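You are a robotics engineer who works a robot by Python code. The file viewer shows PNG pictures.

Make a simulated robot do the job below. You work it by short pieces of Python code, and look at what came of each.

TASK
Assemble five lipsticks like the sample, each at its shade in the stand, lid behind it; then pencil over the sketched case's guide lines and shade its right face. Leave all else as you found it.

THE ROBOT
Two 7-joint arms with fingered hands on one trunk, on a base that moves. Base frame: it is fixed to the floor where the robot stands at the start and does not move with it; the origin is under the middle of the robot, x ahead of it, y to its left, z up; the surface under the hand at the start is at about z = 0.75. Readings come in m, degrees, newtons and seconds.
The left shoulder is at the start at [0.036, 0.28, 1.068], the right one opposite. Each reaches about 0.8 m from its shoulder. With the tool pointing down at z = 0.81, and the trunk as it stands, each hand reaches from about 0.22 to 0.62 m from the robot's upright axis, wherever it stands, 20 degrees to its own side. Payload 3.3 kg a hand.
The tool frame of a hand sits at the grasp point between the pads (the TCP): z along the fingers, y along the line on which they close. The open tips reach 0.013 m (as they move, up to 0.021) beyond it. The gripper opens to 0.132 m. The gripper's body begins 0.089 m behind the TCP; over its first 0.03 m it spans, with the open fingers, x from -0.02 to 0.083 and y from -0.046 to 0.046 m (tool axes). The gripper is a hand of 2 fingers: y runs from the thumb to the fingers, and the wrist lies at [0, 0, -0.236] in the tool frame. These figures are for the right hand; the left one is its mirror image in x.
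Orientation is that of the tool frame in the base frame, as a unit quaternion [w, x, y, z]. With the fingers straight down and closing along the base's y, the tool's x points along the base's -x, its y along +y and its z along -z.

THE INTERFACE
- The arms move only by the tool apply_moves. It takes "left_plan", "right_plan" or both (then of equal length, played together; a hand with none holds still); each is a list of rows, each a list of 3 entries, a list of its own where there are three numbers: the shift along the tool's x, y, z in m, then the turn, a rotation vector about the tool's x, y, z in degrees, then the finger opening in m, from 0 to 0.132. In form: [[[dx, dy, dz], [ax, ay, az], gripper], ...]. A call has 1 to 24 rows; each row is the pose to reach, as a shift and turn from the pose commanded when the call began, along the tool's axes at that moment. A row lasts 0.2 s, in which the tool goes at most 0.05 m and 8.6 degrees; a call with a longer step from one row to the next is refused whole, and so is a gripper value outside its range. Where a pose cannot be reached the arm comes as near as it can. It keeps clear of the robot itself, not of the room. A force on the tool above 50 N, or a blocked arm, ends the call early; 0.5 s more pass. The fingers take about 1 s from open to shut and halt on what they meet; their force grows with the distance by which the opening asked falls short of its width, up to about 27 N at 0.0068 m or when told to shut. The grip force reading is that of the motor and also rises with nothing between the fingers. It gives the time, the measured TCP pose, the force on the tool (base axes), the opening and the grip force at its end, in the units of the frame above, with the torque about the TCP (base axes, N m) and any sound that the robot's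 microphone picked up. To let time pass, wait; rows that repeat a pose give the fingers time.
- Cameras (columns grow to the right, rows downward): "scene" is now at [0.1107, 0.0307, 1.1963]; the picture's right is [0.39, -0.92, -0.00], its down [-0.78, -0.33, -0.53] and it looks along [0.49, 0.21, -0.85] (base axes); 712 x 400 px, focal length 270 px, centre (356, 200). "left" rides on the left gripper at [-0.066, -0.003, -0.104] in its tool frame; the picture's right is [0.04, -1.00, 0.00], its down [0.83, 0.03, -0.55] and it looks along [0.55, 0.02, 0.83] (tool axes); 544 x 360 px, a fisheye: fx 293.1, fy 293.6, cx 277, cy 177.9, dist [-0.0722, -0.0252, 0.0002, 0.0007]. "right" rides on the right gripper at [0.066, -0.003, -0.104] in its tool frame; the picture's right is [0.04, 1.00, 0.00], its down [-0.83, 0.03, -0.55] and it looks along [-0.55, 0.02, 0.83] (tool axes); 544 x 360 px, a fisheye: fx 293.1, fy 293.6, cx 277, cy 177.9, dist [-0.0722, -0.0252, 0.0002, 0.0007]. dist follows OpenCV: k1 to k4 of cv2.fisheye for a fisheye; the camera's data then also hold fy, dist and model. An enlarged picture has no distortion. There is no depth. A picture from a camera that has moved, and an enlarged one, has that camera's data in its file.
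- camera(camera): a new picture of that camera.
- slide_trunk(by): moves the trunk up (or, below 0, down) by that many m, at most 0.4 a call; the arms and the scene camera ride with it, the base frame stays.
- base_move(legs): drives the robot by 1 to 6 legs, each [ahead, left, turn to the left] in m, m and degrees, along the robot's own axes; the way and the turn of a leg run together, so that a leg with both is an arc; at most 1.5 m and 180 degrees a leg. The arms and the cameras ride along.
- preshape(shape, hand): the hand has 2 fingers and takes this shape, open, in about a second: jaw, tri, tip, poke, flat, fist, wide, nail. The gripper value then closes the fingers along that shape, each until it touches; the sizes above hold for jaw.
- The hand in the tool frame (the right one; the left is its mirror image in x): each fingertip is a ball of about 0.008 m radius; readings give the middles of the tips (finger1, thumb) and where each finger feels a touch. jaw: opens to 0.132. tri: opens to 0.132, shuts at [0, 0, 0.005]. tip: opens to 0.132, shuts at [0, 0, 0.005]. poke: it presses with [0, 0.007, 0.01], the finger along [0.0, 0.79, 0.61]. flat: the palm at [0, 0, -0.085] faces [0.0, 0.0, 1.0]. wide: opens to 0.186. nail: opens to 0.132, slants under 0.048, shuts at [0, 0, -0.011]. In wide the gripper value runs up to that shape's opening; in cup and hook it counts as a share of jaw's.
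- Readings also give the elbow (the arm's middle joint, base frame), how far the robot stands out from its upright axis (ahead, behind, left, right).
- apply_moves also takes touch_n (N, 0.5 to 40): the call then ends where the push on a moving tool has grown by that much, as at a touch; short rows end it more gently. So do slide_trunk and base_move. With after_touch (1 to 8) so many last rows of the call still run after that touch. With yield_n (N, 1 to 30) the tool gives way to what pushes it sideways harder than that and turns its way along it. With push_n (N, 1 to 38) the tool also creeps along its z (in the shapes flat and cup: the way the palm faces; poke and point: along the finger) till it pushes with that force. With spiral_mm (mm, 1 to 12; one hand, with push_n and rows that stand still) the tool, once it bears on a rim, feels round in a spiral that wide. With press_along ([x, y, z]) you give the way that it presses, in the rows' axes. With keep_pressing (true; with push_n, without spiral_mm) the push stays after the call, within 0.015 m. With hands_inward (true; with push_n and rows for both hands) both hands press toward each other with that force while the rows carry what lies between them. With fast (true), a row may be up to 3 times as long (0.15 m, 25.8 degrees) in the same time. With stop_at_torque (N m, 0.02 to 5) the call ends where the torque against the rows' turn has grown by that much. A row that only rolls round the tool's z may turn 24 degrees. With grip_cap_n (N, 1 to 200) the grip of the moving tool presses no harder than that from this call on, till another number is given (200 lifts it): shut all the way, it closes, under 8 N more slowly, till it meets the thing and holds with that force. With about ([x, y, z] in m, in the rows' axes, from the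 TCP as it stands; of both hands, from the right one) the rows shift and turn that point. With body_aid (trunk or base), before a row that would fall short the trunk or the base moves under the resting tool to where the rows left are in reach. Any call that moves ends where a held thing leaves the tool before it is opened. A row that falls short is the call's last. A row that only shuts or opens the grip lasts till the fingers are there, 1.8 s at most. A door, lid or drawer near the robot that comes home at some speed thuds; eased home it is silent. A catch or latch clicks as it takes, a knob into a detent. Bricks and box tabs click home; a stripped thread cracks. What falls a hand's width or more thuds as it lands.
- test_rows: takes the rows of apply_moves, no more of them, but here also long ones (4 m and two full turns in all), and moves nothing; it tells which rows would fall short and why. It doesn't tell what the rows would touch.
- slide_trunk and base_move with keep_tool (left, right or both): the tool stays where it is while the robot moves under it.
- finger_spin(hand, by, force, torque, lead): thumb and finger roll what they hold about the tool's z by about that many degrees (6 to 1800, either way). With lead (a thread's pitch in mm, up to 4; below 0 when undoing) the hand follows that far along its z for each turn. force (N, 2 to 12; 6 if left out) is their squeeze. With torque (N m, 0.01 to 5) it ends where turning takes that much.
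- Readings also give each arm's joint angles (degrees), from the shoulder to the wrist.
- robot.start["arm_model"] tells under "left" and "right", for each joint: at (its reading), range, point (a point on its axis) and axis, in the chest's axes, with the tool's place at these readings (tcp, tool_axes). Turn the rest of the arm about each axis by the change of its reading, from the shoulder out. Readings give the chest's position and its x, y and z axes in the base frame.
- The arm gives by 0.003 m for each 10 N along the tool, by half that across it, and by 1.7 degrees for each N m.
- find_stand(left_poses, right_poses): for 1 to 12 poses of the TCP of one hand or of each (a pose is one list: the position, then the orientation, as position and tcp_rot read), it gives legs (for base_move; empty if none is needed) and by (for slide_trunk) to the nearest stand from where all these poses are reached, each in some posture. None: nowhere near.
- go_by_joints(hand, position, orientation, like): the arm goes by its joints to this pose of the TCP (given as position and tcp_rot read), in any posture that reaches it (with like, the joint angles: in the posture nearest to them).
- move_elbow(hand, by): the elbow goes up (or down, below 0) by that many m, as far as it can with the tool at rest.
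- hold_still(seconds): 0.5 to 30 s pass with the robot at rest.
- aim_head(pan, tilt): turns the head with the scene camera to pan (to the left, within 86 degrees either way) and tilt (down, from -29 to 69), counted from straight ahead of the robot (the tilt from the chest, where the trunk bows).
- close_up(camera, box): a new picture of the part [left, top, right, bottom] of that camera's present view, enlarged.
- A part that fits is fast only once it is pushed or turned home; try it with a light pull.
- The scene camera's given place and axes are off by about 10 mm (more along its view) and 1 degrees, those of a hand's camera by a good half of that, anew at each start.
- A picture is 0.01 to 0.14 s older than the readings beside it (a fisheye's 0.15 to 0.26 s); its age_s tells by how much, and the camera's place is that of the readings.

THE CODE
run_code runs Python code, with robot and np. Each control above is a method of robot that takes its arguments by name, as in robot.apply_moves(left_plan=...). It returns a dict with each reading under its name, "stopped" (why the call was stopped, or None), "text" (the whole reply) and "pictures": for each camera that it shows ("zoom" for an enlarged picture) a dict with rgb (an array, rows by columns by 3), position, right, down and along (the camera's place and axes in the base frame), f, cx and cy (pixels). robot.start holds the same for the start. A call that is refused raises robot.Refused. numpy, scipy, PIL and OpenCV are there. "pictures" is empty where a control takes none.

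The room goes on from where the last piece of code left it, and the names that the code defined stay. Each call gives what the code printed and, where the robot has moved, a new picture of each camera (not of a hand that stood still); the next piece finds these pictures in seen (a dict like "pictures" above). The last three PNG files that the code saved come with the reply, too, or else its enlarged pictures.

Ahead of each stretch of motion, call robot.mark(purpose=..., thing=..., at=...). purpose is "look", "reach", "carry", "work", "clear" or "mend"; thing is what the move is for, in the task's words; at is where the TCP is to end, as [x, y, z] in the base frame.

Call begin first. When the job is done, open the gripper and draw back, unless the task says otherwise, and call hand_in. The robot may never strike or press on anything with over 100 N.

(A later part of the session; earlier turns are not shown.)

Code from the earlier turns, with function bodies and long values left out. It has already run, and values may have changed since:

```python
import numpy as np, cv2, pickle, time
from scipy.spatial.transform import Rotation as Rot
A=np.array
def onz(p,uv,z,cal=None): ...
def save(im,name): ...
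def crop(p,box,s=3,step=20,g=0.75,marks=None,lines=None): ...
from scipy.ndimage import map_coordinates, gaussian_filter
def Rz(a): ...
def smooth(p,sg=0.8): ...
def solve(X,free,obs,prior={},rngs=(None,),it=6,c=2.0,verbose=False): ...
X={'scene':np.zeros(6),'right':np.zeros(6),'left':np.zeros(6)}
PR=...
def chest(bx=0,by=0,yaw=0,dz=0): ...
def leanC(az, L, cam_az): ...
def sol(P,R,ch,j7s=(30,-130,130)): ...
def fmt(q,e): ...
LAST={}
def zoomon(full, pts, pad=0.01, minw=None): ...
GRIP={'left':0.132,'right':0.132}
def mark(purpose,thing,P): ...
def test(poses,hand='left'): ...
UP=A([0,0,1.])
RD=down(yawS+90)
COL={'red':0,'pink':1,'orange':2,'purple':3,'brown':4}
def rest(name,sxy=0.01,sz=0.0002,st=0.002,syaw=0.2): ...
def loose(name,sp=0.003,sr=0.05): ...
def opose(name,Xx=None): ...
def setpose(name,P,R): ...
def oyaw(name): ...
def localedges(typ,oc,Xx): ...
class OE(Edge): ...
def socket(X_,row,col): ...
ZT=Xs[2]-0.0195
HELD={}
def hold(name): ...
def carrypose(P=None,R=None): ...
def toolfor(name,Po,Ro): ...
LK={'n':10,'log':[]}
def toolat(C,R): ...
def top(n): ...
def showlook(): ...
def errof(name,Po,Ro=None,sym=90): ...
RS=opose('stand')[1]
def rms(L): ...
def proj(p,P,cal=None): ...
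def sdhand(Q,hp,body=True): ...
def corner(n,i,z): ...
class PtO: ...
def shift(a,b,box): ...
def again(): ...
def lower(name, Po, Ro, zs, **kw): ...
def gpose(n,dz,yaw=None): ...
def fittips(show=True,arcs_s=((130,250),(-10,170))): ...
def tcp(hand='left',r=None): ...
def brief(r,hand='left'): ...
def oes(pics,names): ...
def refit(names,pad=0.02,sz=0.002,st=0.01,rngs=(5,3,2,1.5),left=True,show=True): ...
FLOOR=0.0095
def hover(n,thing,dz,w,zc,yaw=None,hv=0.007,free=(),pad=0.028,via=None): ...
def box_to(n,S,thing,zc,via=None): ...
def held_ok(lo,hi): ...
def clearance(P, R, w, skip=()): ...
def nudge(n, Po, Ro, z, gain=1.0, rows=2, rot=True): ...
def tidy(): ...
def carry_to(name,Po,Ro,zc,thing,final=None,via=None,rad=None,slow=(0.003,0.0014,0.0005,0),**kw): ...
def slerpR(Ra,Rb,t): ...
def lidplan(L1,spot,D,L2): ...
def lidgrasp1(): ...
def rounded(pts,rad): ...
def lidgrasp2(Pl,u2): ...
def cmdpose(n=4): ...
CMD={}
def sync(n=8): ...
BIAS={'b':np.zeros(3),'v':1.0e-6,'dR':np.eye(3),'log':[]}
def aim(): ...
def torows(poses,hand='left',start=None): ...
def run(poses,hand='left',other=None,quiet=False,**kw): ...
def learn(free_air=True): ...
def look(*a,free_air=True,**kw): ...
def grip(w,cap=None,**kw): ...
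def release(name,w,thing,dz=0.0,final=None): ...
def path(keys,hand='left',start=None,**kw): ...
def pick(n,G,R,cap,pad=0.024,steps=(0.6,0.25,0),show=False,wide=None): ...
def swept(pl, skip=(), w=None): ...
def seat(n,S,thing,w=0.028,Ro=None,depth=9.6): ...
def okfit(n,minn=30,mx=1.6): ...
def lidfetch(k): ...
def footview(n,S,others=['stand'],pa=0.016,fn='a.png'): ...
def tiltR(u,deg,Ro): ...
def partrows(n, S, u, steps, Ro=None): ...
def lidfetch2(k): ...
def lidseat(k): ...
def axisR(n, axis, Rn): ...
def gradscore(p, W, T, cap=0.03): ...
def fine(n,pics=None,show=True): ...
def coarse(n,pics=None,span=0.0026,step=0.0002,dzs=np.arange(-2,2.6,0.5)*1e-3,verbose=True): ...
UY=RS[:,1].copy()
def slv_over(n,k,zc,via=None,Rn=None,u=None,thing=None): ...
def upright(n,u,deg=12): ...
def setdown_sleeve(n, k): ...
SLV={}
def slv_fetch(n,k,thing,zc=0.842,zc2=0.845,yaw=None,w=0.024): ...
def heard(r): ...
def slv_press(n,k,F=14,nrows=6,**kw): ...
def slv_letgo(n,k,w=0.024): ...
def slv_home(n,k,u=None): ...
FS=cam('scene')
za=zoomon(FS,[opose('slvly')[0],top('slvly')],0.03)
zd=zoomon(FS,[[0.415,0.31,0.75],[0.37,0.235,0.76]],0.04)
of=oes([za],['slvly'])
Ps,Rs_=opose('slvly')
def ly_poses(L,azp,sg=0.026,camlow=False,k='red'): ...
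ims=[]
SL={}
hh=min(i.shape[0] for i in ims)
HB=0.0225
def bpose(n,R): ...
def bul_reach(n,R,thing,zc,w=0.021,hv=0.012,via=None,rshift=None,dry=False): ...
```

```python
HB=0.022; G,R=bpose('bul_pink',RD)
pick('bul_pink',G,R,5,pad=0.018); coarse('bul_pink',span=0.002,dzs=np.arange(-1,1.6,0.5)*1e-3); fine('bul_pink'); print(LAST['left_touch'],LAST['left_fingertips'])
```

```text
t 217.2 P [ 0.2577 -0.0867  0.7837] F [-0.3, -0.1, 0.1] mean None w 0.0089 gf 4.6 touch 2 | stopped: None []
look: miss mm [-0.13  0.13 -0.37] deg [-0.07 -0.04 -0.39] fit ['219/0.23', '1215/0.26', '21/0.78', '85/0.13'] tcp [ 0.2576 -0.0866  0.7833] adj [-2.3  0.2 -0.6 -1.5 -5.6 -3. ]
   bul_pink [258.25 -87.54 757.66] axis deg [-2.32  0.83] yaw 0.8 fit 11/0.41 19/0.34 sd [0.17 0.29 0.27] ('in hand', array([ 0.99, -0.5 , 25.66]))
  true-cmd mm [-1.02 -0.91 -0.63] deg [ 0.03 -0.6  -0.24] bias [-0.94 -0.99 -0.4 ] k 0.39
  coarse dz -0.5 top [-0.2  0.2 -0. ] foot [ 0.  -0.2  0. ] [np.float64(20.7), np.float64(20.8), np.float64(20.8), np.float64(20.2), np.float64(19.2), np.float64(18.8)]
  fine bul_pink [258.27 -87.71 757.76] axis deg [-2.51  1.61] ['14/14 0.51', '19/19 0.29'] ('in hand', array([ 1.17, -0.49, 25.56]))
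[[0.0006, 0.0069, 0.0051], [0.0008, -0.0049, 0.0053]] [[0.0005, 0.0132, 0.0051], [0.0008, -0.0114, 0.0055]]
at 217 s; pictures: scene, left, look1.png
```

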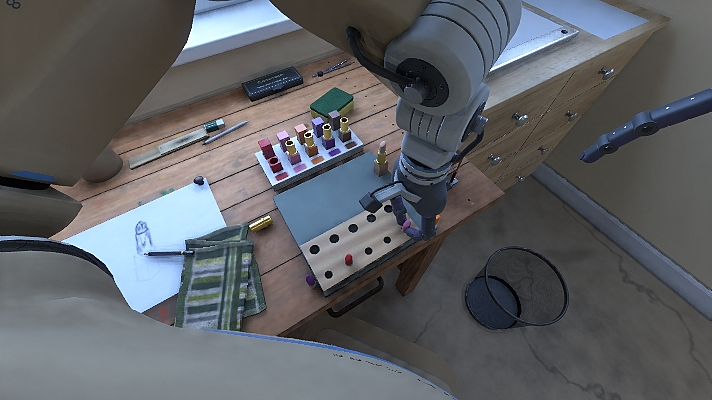

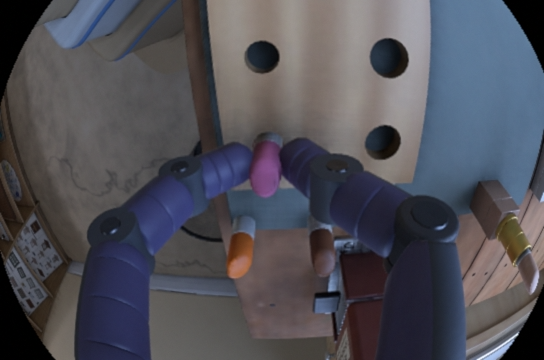

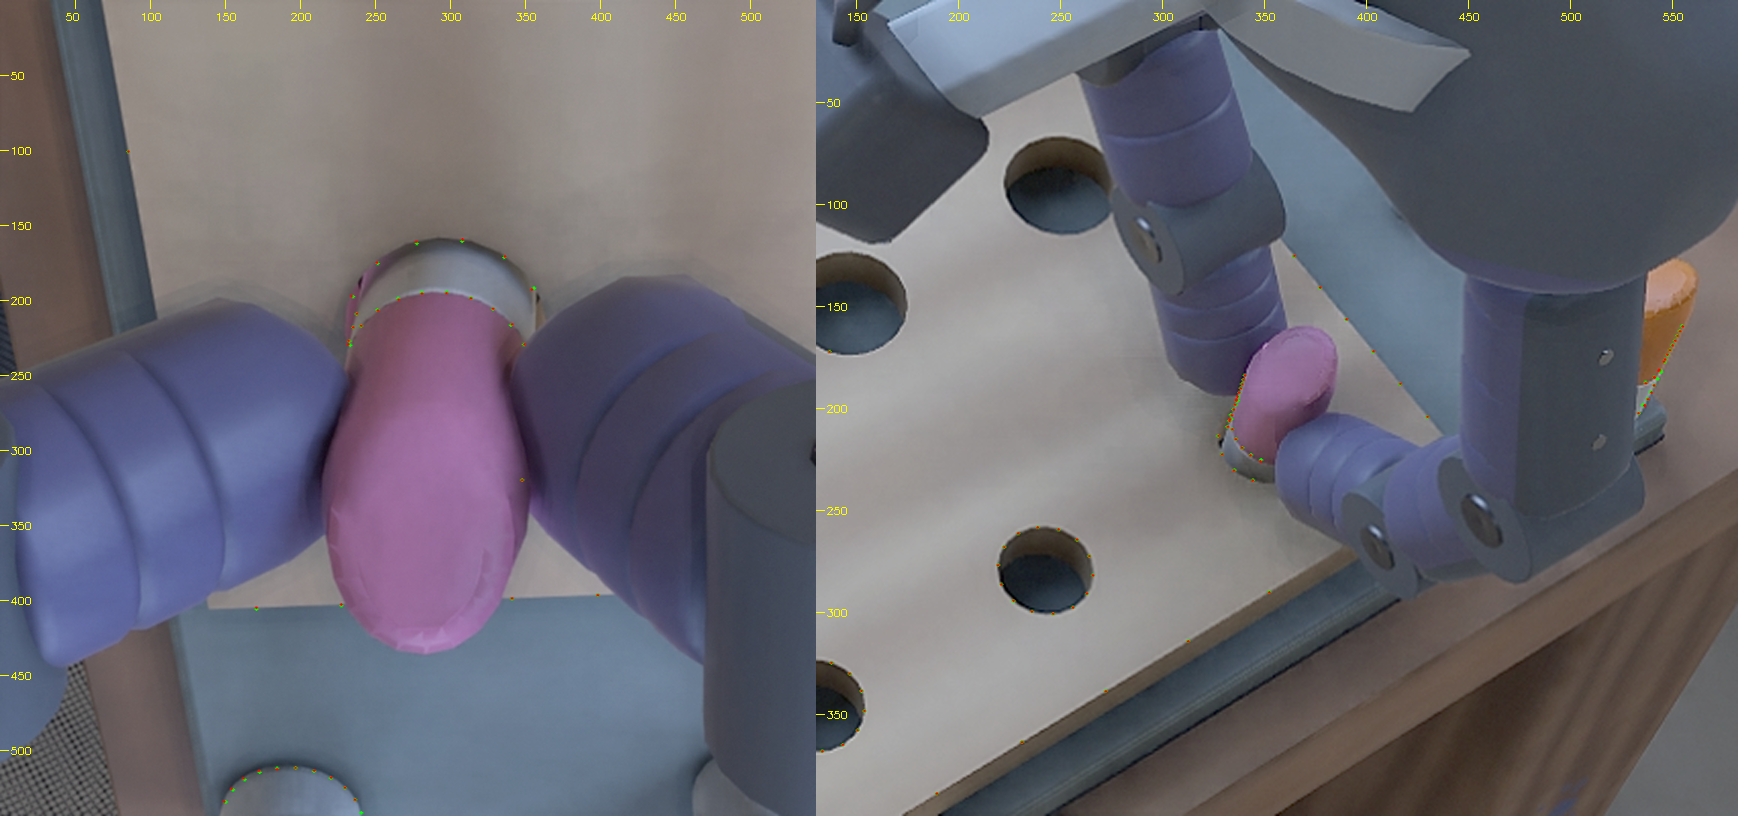

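```python
AB=14
def bul_over(k,zc=0.860,via=None,Rn=None,u=None):
    n='bul_'+k; u=UY if u is None else u
    M=top(SLV[k]); Ro=axisR(n,UP,RD if Rn is None else Rn); Pp=M-u*0.0019+UP*0.005; Rp=tiltR(u,AB,Ro)
    P0,R0_=aim(); P1,R1=toolfor(n,Pp,Rp)
    keys=[([P0[0],P0[1],zc],R0_,None)]+(via or [])+[([P1[0],P1[1],zc],R1,None),(P1,R1,None)]
    rad=[(0.03,0.03)]+[0.04]*len(via or [])+[(0.025,min(0.012,(zc-P1[2])*0.8))]
    sw=swept(path(keys,rad=rad,v=0.01,w=3),skip=['rack']); print(sw); pl=path(keys,rad=rad,v=0.03); t=test(pl).split('left fingertips')[0]; print(len(pl),t)
    assert sw[0][2]>1.0 and 'every row' in t
    mark('carry','%s bullet into its sleeve'%k,toolfor(n,M-UP*0.0114,Ro)[0]); run(pl); carrypose()
    look([top(n),M],free=[SLV[k]],pad=0.016,show=False,rngs=(3,2,1.5,1.5)); coarse(n,dzs=np.arange(-1,1.1,0.5)*1e-3,span=0.0016); fine(n)
    M=top(SLV[k]); errof(n,M-u*0.0019+UP*0.005); return M
M=bul_over('pink')
```

```text
[('slvfar', 'part', 3.8, 36), ('table', 'part', 10.8, 0), ('slv0', 'part', 26.2, 36), ('case_pink', 'part', 30.8, 36), ('lid_pink', 'part', 32.8, 36), ('bul_brown', 'finger', 34.3, 0)]
14 every row is in reach

t 220.5 P [0.4848 0.0565 0.8483] F [0.5, -0.2, 0.3] mean None w 0.0085 gf 5.2 touch 2 | stopped: None []
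look: miss mm [1.51 0.49 0.44] deg [-0.06  0.19  0.32] fit ['674/0.37', '1269/0.28', '84/0.99', '617/0.37'] tcp [0.4863 0.057  0.8488] adj [-1.2 -1.8 -1.   0.6 -2.2 -4.2]
   slvfar [484.83  51.91 779.88] axis deg [0.05 0.01] yaw -0.6 fit 44/1.10 65/0.48 sd [0.07 0.07 0.08] 
   bul_pink [486.15  50.99 824.  ] axis deg [-1.1  11.97] yaw 1.7 fit 29/0.21 10/0.08 sd [0.06 0.1  0.11] ('in hand', array([ 0.59,  0.12, 25.49]))
  true-cmd mm [ 0.57 -0.5   0.04] deg [-0.01 -0.4   0.2 ] bias [ 0.01 -0.69 -0.12] k 0.63
  coarse dz -0.5 top [-0.2  0.2 -0. ] foot [ 0.  -0.2  0. ] [np.float64(30.6), np.float64(33.3), np.float64(33.1), np.float64(32.2), np.float64(29.3)]
  fine bul_pink [486.16  50.99 823.99] axis deg [-1.08 11.94] ['31/31 0.28', '10/10 0.09'] ('in hand', array([ 0.6 ,  0.12, 25.49]))
  to go (stand axes) mm [-1.11 -0.76 -0.29] tilt [-1.08 11.94]
at 221 s; pictures: scene, left, look2.png
```

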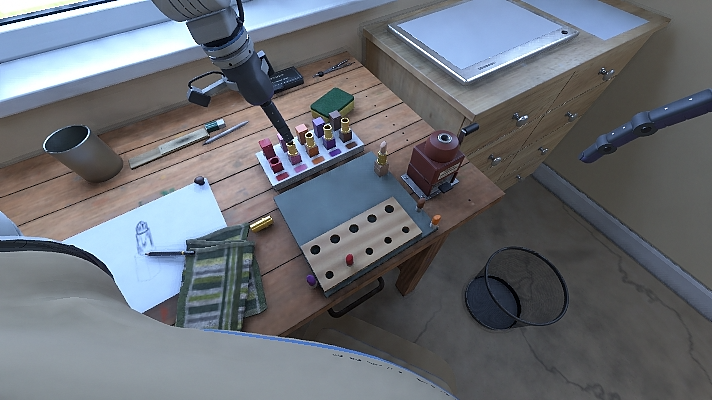

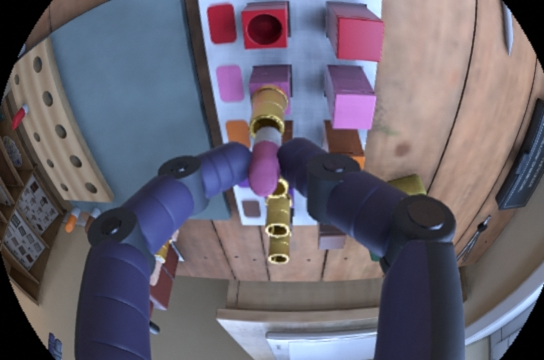

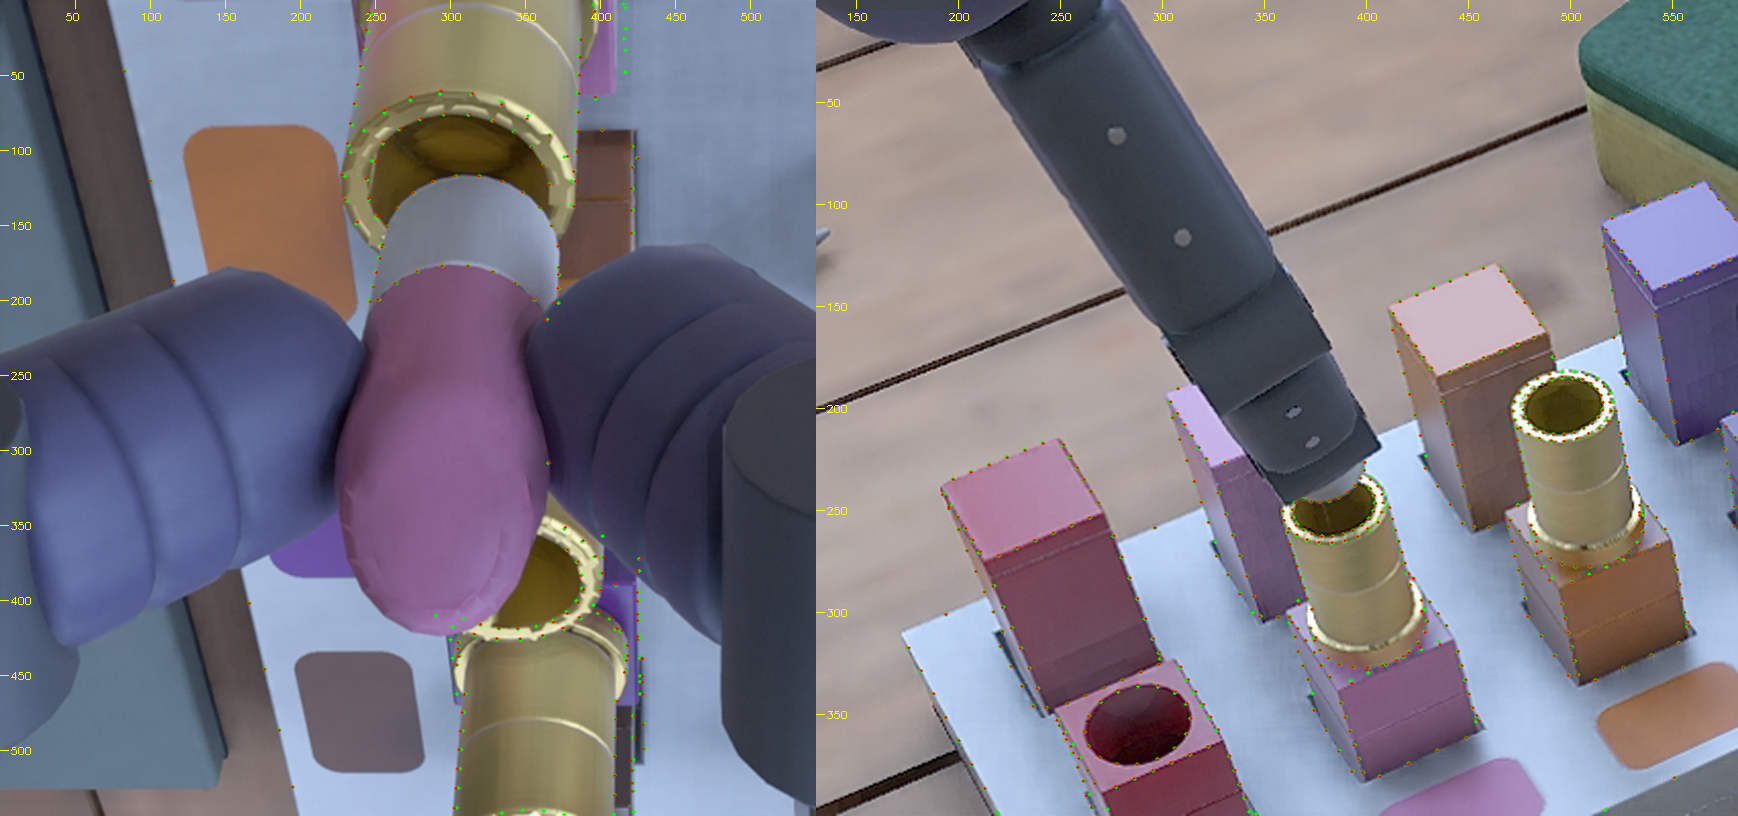

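```python
BIAS['m']=A([-1.05,-0.95,-0.85])*1e-3
def learn(free_air=True):
    P,R=tcp(); e=P-CMD['P']; dR=R@CMD['R'].T
    if free_air:
        BIAS['b']=BIAS['m']+0.5*(e-BIAS['m']); BIAS['m']=BIAS['m']+BIAS.get('g',0.15)*(e-BIAS['m']); BIAS['dR']=slerpR(BIAS['dR'],dR,0.6)
    BIAS['log'].append((P,e,np.degrees(Rot.from_matrix(dR).as_rotvec()),free_air))
    print('  true-cmd mm',(e*1000).round(2),'deg',BIAS['log'][-1][2].round(2),'bias',(BIAS['b']*1000).round(2))
learn()
BUL_IN=[(-1.9,3.0,14),(-1.7,1.2,14),(-0.9,0.5,14),(0.2,0.0,14),(0.9,-0.6,13),(0.7,-1.7,10.5),(0.35,-3,7),(0.1,-4.6,3.5),(0,-6,1),(0,-6.6,0)]
n='bul_pink'; Ro=upright(n,UY,AB); M=top(SLV['pink'])
r=run(partrows(n,M,UY,BUL_IN,Ro),touch_n=2.5); carrypose(); print('foot',(opose(n)[0]-M)*1000,heard(r))
def bul_look(k,free_air=False):
    n='bul_'+k; s_=SLV[k]; loose(s_,0.001,0.03)
    look([top(n),top(s_)],free=[s_],pad=0.016,show=False,rngs=(3,2,1.5,1.5),free_air=free_air); coarse(n,dzs=np.arange(-3,3.1,0.5)*1e-3,span=0.0016); fine(n); print('  foot - mouth',((opose(n)[0]-top(s_))*1000).round(2))
bul_look('pink')
```

```text
true-cmd mm [ 0.57 -0.5   0.04] deg [-0.01 -0.4   0.2 ] bias [-0.24 -0.73 -0.4 ]
t 224.1 P [0.4855 0.0527 0.8376] F [-0.7, 0.4, 0.2] mean None w 0.0084 gf 4.8 touch 2 | stopped: None []
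foot [ 0.  -0.  -6.6] []
look: miss mm [-0.11 -0.38  0.28] deg [-0.03 -0.02 -0.08] fit ['761/0.39', '1250/0.27', '63/1.06', '626/0.34'] tcp [0.4853 0.0523 0.8379] adj [-2.3 -0.8 -0.1  1.7 -3.7 -2. ]
   slvfar [484.65  51.8  780.03] axis deg [0.09 0.37] yaw -0.6 fit 46/1.16 42/0.43 sd [0.09 0.12 0.13] 
   bul_pink [484.75  51.54 812.66] axis deg [-0.01  0.25] yaw 0.7 fit 10/0.30 0/0.00 sd [0.25 0.98 1.71] ('in hand', array([ 0.58,  0.13, 25.21]))
  true-cmd mm [-0.36 -1.11 -0.12] deg [-0.03 -0.44  0.08] bias [-0.24 -0.73 -0.4 ]
  coarse dz -0.5 top [-0.4  0.8 -0. ] foot [ 0.  -0.2  0. ] [np.float64(10.4), np.float64(10.5), np.float64(10.2), np.float64(10.4), np.float64(10.5), np.float64(10.5), np.float64(10.3), np.float64(9.9), np.float64(10.0), np.float64(9.8), np.float64(9.5), np.float64(9.0), np.float64(9.2)]
  fine bul_pink [484.9   50.32 812.78] axis deg [-0.93  4.73] ['13/14 0.33', '3/6 0.59'] ('in hand', array([ 1.81,  0.21, 25.09]))
  foot - mouth [ 0.19 -1.73 -6.07]
at 225 s; pictures: scene, left, look0.png
```

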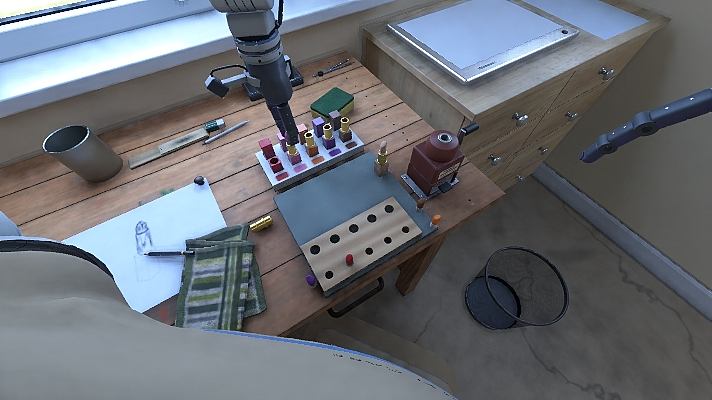

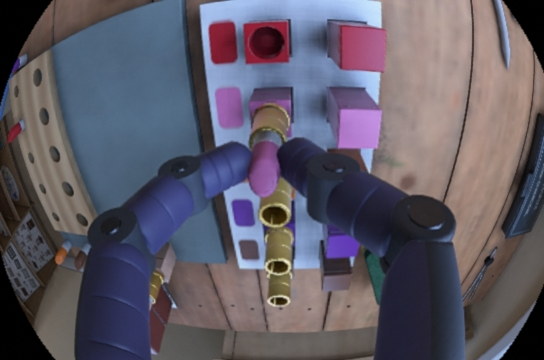

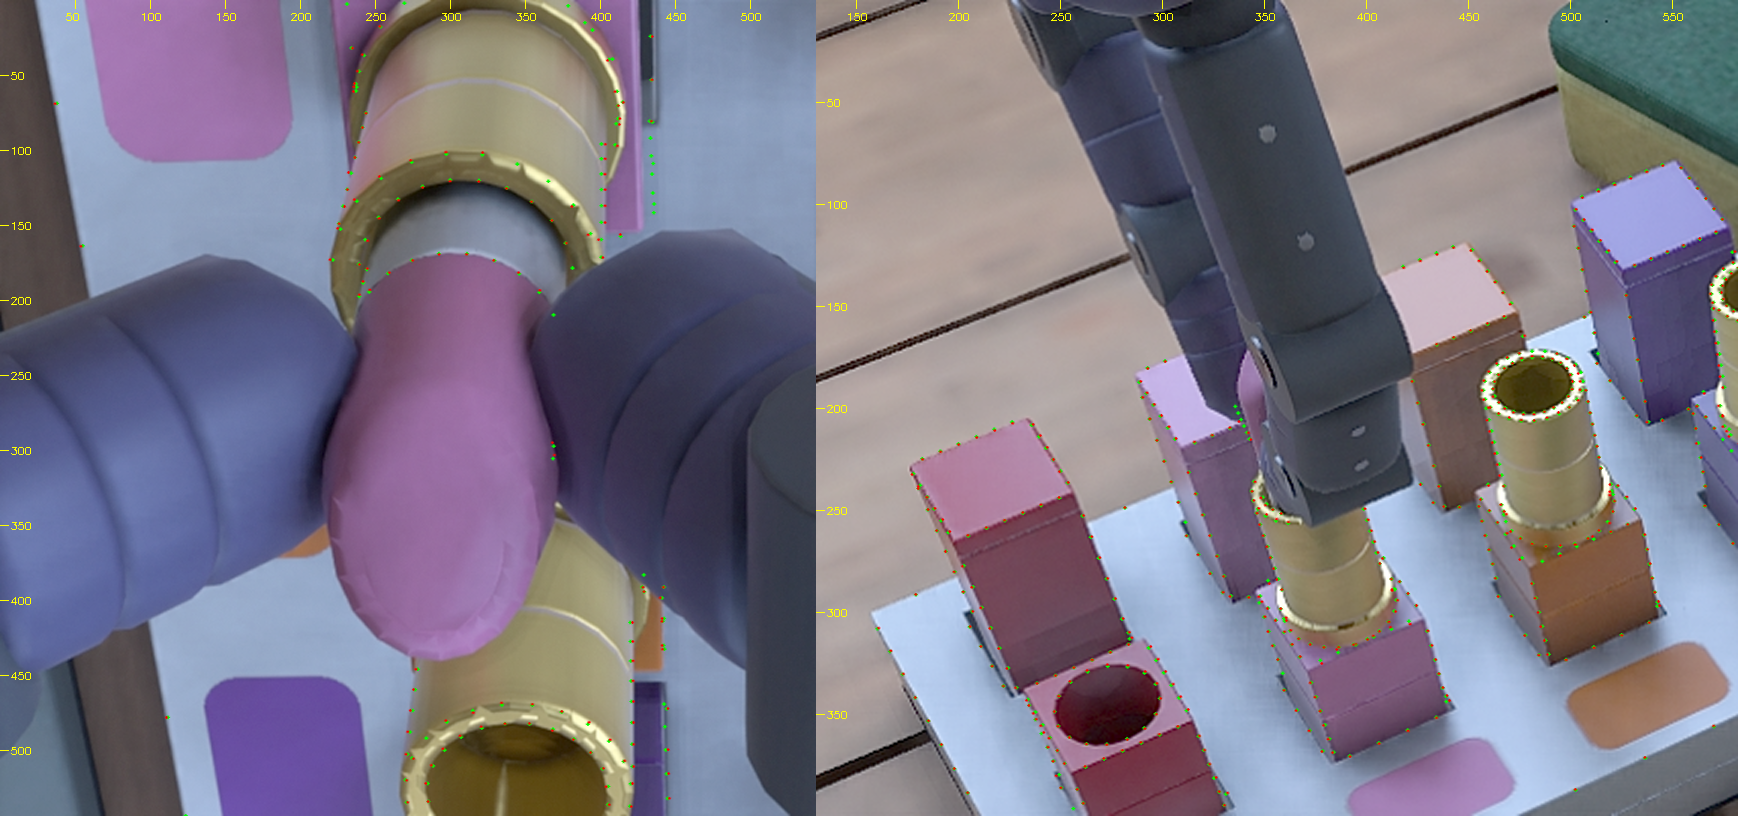

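```python
n='bul_pink'; Pt_,Rt_=tcp(); setpose(n,A([0.48475,0.05154,0.8126]),axisR(n,UP,Rt_)); hold(n)
P0,R0_=aim(); mark('work','press the pink bullet home',P0-UP*0.005)
r=run([(P0,R0_,GRIP['left'])]*7,push_n=6); print('  sank',((aim()[0]-P0)*1000).round(2),heard(r),LAST['left_position'])
```

```text
t 226.2 P [0.4859 0.053  0.8301] F [0.3, 0.2, 5.2] mean [0.07, 0.13, 3.1] w 0.0089 gf 5.5 touch 2 | stopped: None []
  sank [ 0.4   0.37 -7.44] [] [0.485, 0.0518, 0.8328]
at 226 s; pictures: scene, left
```

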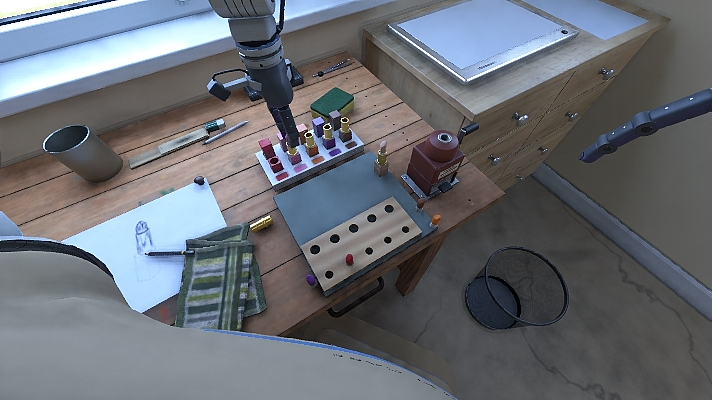

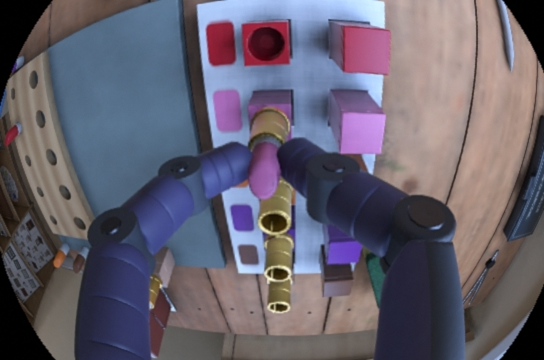

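```python
def bul_depth(n,s_,pics,z0=-0.0114,span=0.004):
    # depth of a bullet that is coaxial with its sleeve, from the line between cup and wax
    Ps,Rs_=opose(s_); M=top(s_); keep=opose(n); setpose(n,M+Rs_[:,2]*z0,Rs_); of=oes(pics,[n]); dz=np.arange(-span,span+1e-9,0.0001); sc_=np.zeros(len(dz))
    for o in of:
        W,T=o.edges(X); m=(np.abs((W-opose(n)[0])@Rs_[:,2]-X['d_bullet'][1])<1e-5)&(np.abs(T@Rs_[:,2])<0.1)
        if m.sum():
            sm=smooth(o.p,0.8); ch=lambda Q:(lambda uv:np.stack([map_coordinates(sm[i],[uv[:,1]-0.5,uv[:,0]-0.5],order=1,mode='nearest') for i in range(3)],1))(proj(o.p,Q))
            sat=lambda c:(c.max(1)-c.min(1)+2*(c[:,0]-c[:,1]).clip(0))/(c.mean(1)+0.05)
            sc_+=A([(sat(ch(W[m]+Rs_[:,2]*(d+0.0004)))-sat(ch(W[m]+Rs_[:,2]*(d-0.0004)))).sum() for d in dz])
    z=z0+dz[gaussian_filter(sc_,1).argmax()]; setpose(n,M+Rs_[:,2]*z,Rs_); return z
sv=HELD.copy(); HELD.clear(); loose(SLV['pink'],0.001,0.03)
look([top(n),top(SLV['pink'])],free=[SLV['pink']],skip=[n],pad=0.012,show=False,rngs=(3,2,1.5,1.5),free_air=False,wait=False)
z=bul_depth(n,SLV['pink'],[LK['tl']]); print('depth',z*1000,'sample',(opose('bul_s')[0]-top('slv_s'))*1000); hold(n); print(HELD[n][0]*1000)
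LK['obs']+=oes([LK['tl'],LK['ts']],[n]); 
for o in LK['obs'][-2:]: o.measure(X,2)
showlook()
```

```text
look: miss mm [-0.64 -0.88  2.08] deg [-0.08 -0.1  -0.08] fit ['749/0.40', '1256/0.29', '56/1.13', '625/0.34'] tcp [0.4852 0.0522 0.8322] adj [-3.1 -1.8 -1.7 -0.  -3.  -0.7]
   slvfar [484.88  51.85 779.89] axis deg [-0.43 -0.01] yaw -0.6 fit 32/1.31 32/0.43 sd [0.11 0.14 0.14] 
  true-cmd mm [-0.88 -1.6   1.68] deg [-0.08 -0.52  0.08] bias [-0.24 -0.73 -0.4 ]
depth -9.80000000000001 sample [  0.1706   0.1204 -11.4463]
[ 0.1394  0.0908 23.322 ]
at 226 s; pictures: look1.png
```

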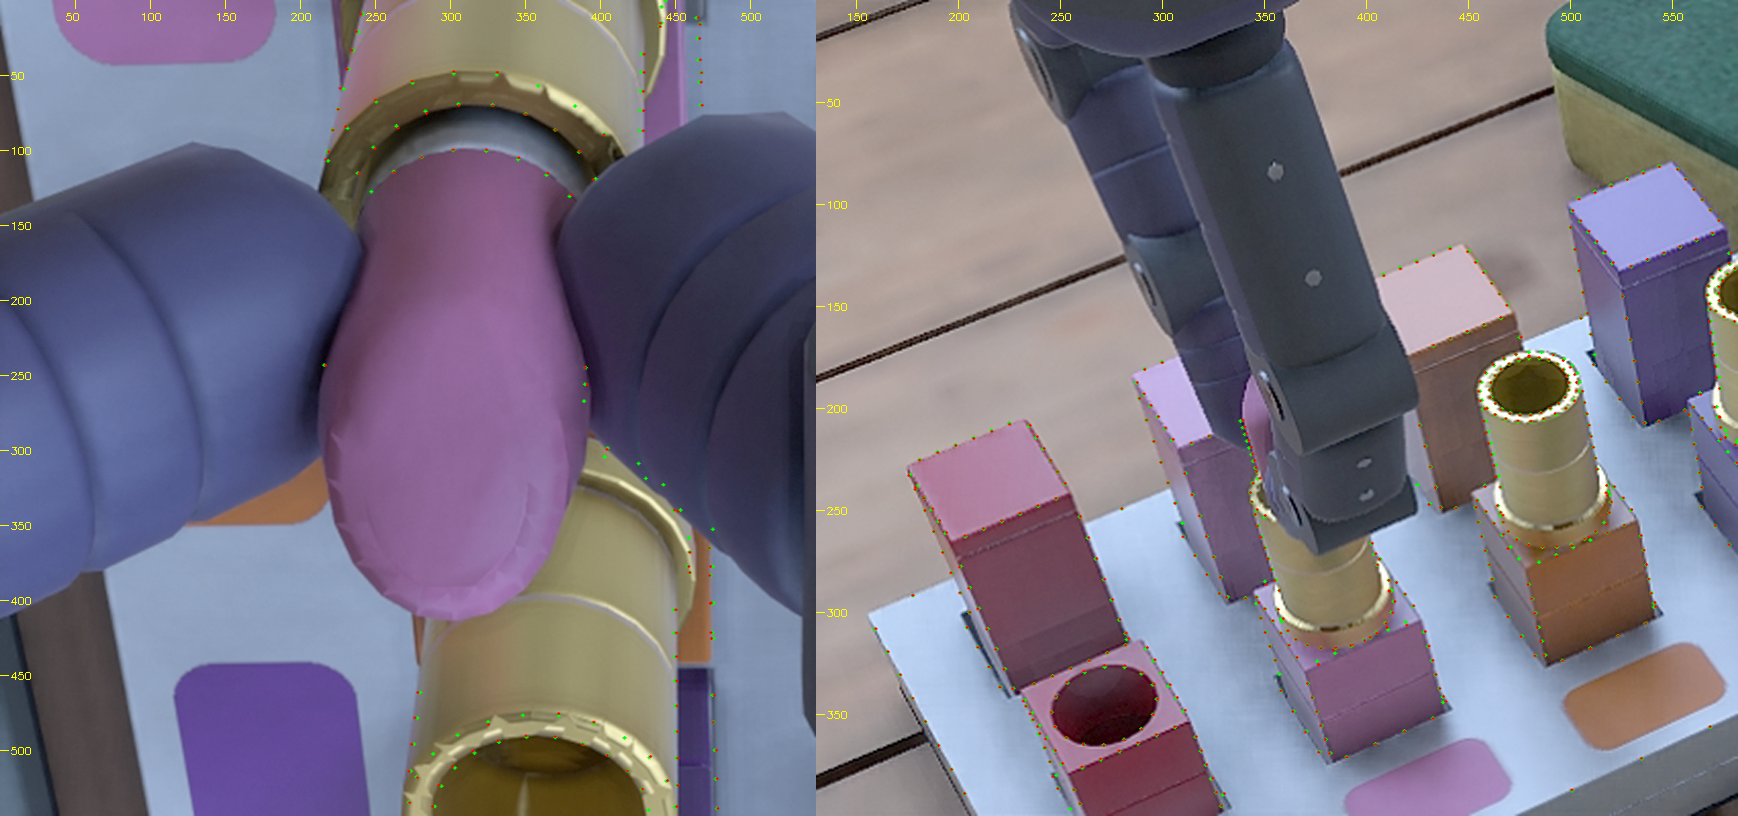

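```python
P0,R0_=aim(); mark('work','press the pink bullet home',tcp()[0]-UP*0.002)
r=run([(P0,R0_,GRIP['left'])]*6,push_n=9,grip_cap_n=8); print('  sank',((aim()[0]-P0)*1000).round(2),heard(r),LAST['left_position'],LAST['left_touch'])
HELD.clear(); loose(SLV['pink'],0.001,0.03)
look([top(n),top(SLV['pink'])],free=[SLV['pink']],skip=[n],pad=0.012,show=False,rngs=(3,2,1.5,1.5),free_air=False,wait=False)
z=bul_depth(n,SLV['pink'],[LK['tl']]); print('depth',z*1000); hold(n); print(HELD[n][0]*1000)
LK['obs']+=oes([LK['tl'],LK['ts']],[n]); 
for o in LK['obs'][-2:]: o.measure(X,2)
showlook()
```

```text
t 227.6 P [0.4851 0.0529 0.8281] F [0.5, 1.2, 8.9] mean [0.63, 0.58, 8.07] w 0.0089 gf 8.3 touch 2 | stopped: None []
  sank [-0.81 -0.15 -2.05] [] [0.4869, 0.051, 0.832] [[0.0012, 0.0067, 0.0043], [-0.001, -0.0039, 0.0063]]
look: miss mm [ 0.14 -1.08  3.38] deg [-0.11 -0.11 -0.07] fit ['750/0.39', '1252/0.28', '39/1.23', '632/0.35'] tcp [0.4852 0.0518 0.8315] adj [-1.2 -1.7 -0.7 -0.3 -2.3 -1.7]
   slvfar [484.88  51.79 779.84] axis deg [-0.44 -0.3 ] yaw -0.6 fit 31/1.23 33/0.33 sd [0.11 0.13 0.14] 
  true-cmd mm [-0.1  -1.8   2.98] deg [-0.11 -0.53  0.09] bias [-0.24 -0.73 -0.4 ]
depth -9.80000000000001
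[-0.0064  0.0633 22.6181]
at 228 s; pictures: scene, look2.png
```

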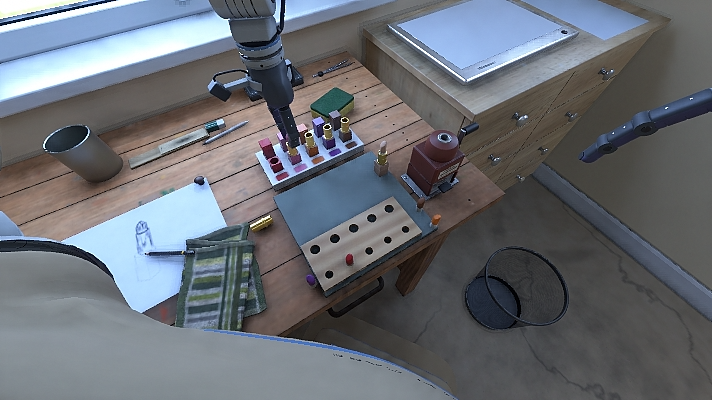

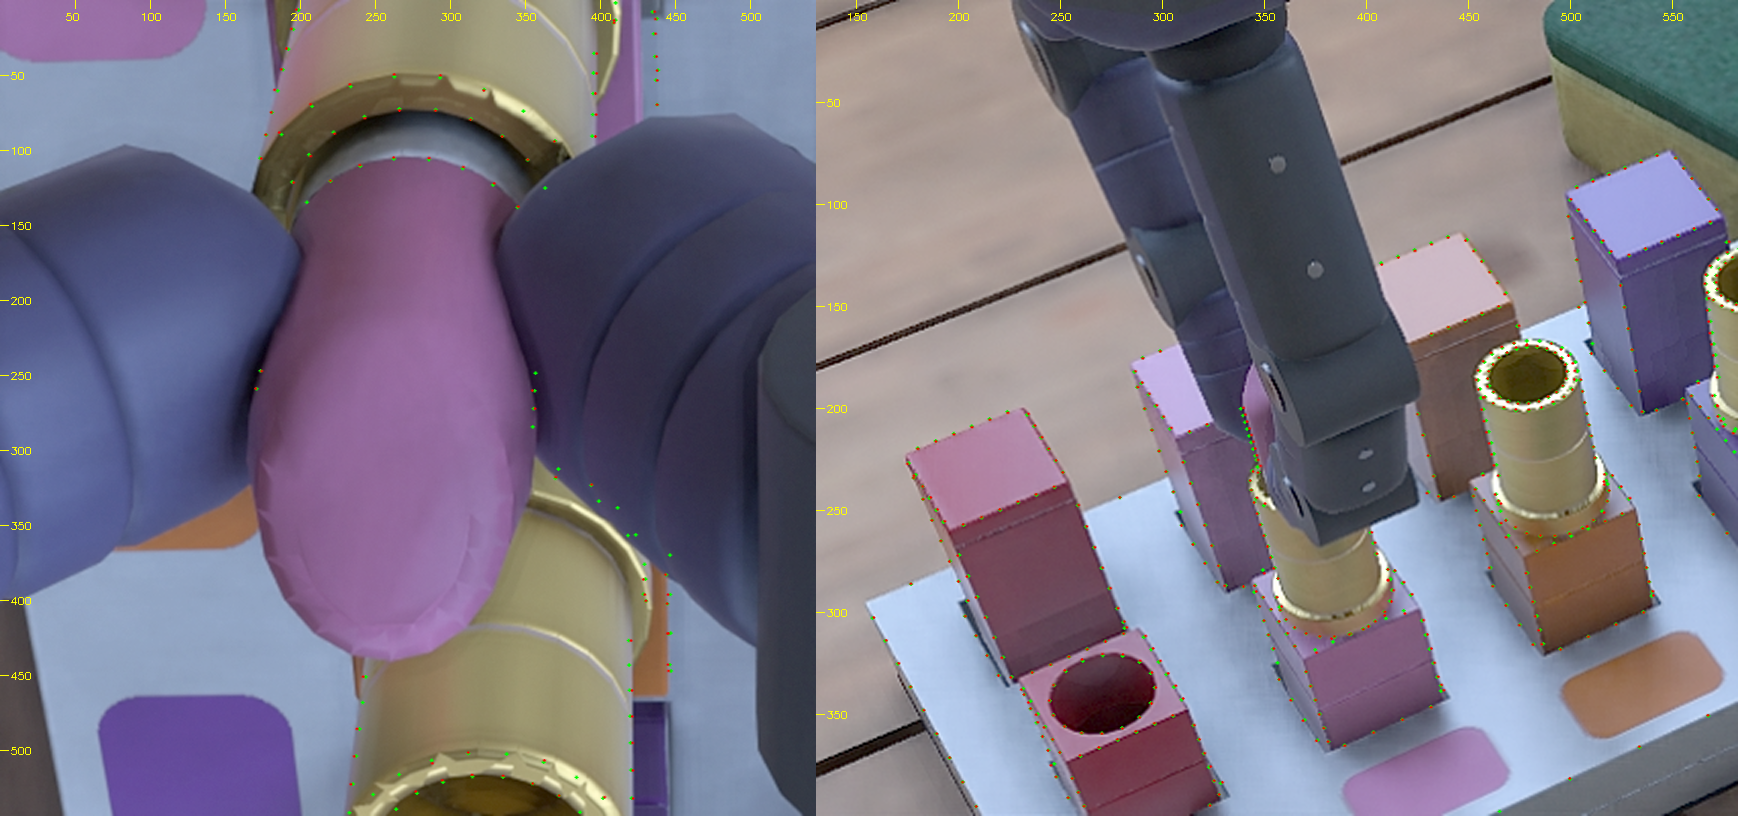

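```python
P0,R0_=aim(); Pt0=tcp()[0]; mark('work','light pull on the pink bullet',Pt0+UP*0.004)
g=GRIP['left']; r=run([(P0+UP*z,R0_,g) for z in (0.003,0.006,0.0078)]); print(heard(r))
HELD.clear(); s_=SLV['pink']; loose(s_,0.003,0.03); loose('case_pink',0.003,0.03)
look([top(n),opose('case_pink')[0]],free=[s_,'case_pink'],skip=[n],pad=0.012,show=False,rngs=(7,5,3,1.5),free_air=True)
z=bul_depth(n,s_,[LK['tl']],span=0.006); print('depth',z*1000); hold(n); print(HELD[n][0]*1000)
LK['obs']+=oes([LK['tl'],LK['ts']],[n]); 
for o in LK['obs'][-2:]: o.measure(X,2)
showlook()
```

```text
t 228.7 P [0.4851 0.0529 0.8359] F [0.7, -1.0, -0.2] mean None w 0.009 gf 4.2 touch 2 | stopped: None []
[]
look: miss mm [ 0.24  0.6  -0.05] deg [-0.06  0.   -0.11] fit ['742/0.36', '1227/0.28', '35/1.02', '639/0.32'] tcp [0.4853 0.0535 0.8358] adj [-2.1 -1.3 -0.7  1.3 -3.3 -0.8]
   slvfar [484.91  51.17 780.5 ] axis deg [0.06 1.58] yaw -0.2 fit 49/1.51 28/0.69 sd [0.1  0.11 0.15] 
   case_pink [484.95  52.17 760.65] axis deg [ 0.22 -0.34] yaw 9.4 fit 30/1.15 34/0.38 sd [0.15 0.12 0.13] 
  true-cmd mm [-0.   -0.13 -0.45] deg [-0.06 -0.42  0.05] bias [-0.4  -0.51 -0.58]
depth -8.699999999999976
[ 1.34    0.0127 25.2467]
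at 229 s; pictures: scene, left, look0.png
```

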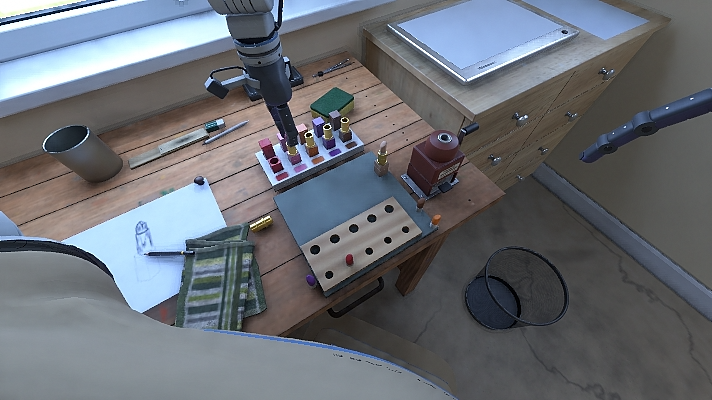

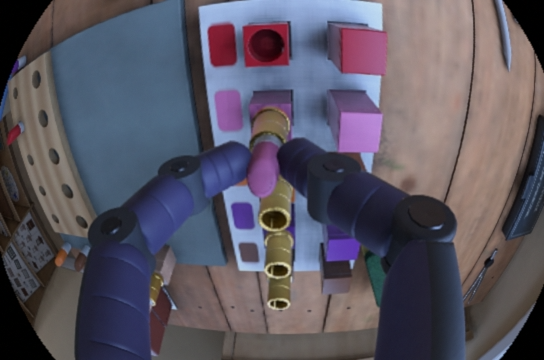

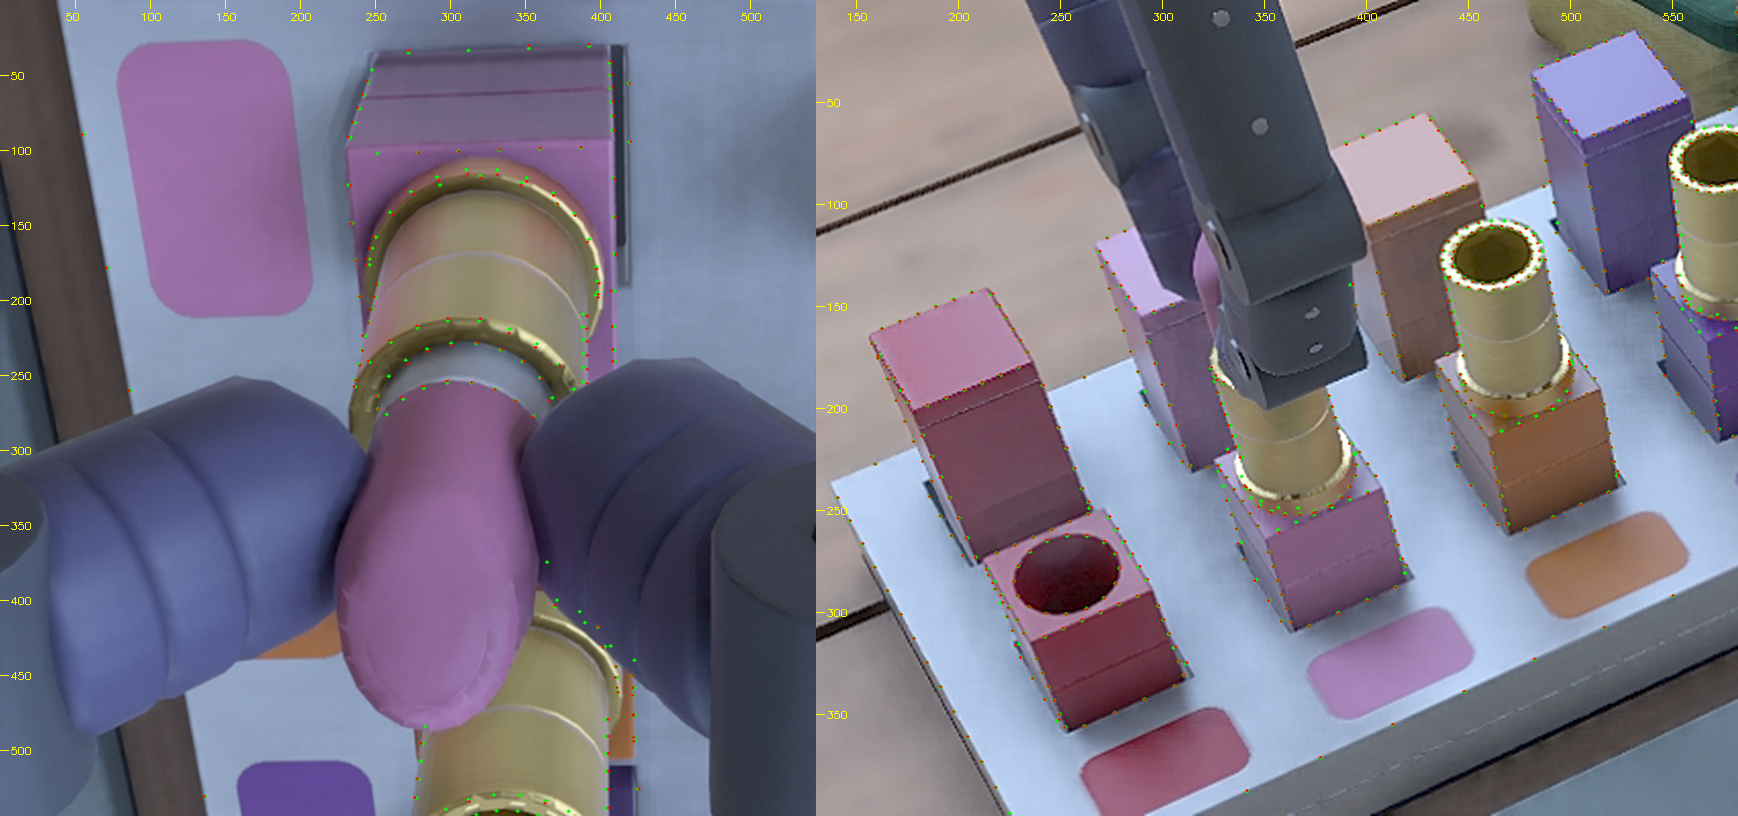

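```python
def fit_assy(k,pics,z0s=(0,0.001,0.002),show=True):
    c_,s_='case_'+k,SLV[k]; S0=socket(X,0,COL[k])-UP*FLOOR; out=[]; Rc=Rz(np.radians(oyaw(c_))); P0=opose(c_)[0]
    class AE(OE):
        def edges(s,Xx):
            L,T=localedges(s.typ,s.oc,Xx); L,T=L[s.vis],T[s.vis]; P,R=opose(c_,Xx)
            return P+(L+(UP*0.020 if s.typ=='sleeve' else 0))@R.T,T@R.T
    for z0 in z0s:
        setpose(c_,[P0[0],P0[1],S0[2]+z0],Rc); loose(c_,0.002,0.03)
        for rg in (4,3,2,1.5):
            P,R=opose(c_); setpose(s_,P+R[:,2]*0.020,R)
            of=[o for o in [AE(p,m) for p in pics for m in (c_,s_)] if o.vis.sum()>3]
            for o in of: o.measure(X,rg*(1.5 if o.p['cam']=='left' else 0.7)+0.5)
            solve(X,['o_'+c_],of,PR,it=3)
        r=np.concatenate([o.res(X) for o in of]); out.append((np.exp(-r**2/4).sum(),opose(c_)))
        P,R=opose(c_); print('  z0 %.1f ->'%(z0*1000),(RS.T@(P-S0)*1000).round(2),np.degrees(R[:2,2]).round(2),'score %.1f'%out[-1][0])
    P,R=max(out,key=lambda t:t[0])[1]; setpose(c_,P,R); setpose(s_,P+R[:,2]*0.020,R); rest(c_); rest(s_)
fit_assy('pink',[LK['tl'],LK['ts']])
z=bul_depth(n,s_,[LK['tl']],span=0.006); print('depth',z*1000); hold(n); print(HELD[n][0]*1000, LAST['left_gripper_force'],LAST['left_touch'])
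a=zoomon(LK['FL'],[top(s_)],0.009); b=zoomon(LK['FS'],[top(s_)-UP*0.02],0.012)
u=proj(b,top(s_)-UP*0.02)[0]
save(np.hstack([crop(a,[0,0,a['rgb'].shape[1],a['rgb'].shape[0]],s=1.5,step=50,g=0.7)[:800],crop(b,[int(u[0]-100),int(u[1]-110),int(u[0]+100),int(u[1]+90)],s=4,step=50,g=0.7)[:800]]),'a.png')
```

```text
z0 0.0 -> [-0.66  0.27  0.05] [-0.22 -0.15] score 109.9
  z0 1.0 -> [-0.66  0.21  0.09] [-0.24 -0.12] score 110.3
  z0 2.0 -> [-0.77  0.26  0.85] [ 0.1  -0.19] score 100.5
depth -8.899999999999979
[ 1.2778  0.0568 26.1006] 4.0 [[0.0003, 0.0069, 0.0045], [0.0002, -0.0049, 0.0047]]
at 229 s; pictures: a.png
```

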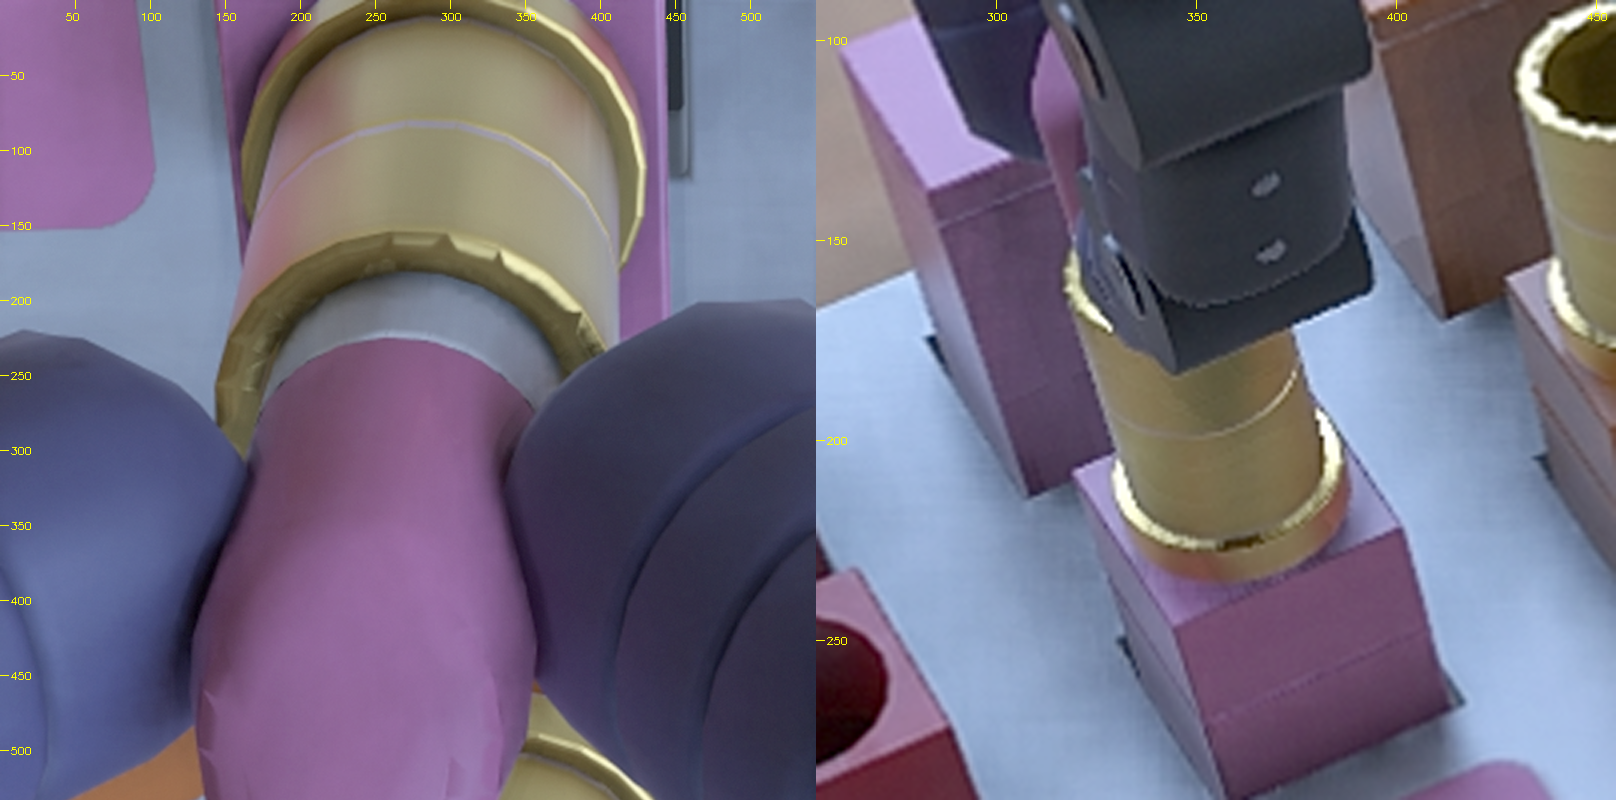

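```python
FL=LK['FL']; ims=[]
for nm,pt,pd in ((SLV['orange'],top(SLV['orange'])-UP*0.003,0.008),(SLV['purple'],top(SLV['purple'])-UP*0.003,0.009),('bul_s',top('slv_s')+UP*0.005,0.02)):
    z_=zoomon(FL,[pt],pd,minw=[40,40]); im=crop(z_,[0,0,z_['rgb'].shape[1],z_['rgb'].shape[0]],s=1.2,step=100,g=0.6); ims.append(im)
ims2=[]
for pt in (top(SLV['orange']),top('slv_s')+UP*0.004,opose('bul_orange')[0]+UP*0.01):
    z_=zoomon(LK['FS'],[pt],0.008); u=proj(z_,pt)[0]; ims2.append(crop(z_,[int(u[0]-65),int(u[1]-65),int(u[0]+65),int(u[1]+65)],s=5,step=100,g=0.6))
hh=min(i.shape[0] for i in ims); A1=np.hstack([i[:hh] for i in ims]); A2=np.hstack(ims2); ww=min(A1.shape[1],A2.shape[1])
save(np.vstack([A1[:,:ww],A2[:,:ww]]),'a.png')
```

```text
at 229 s; pictures: a.png
```

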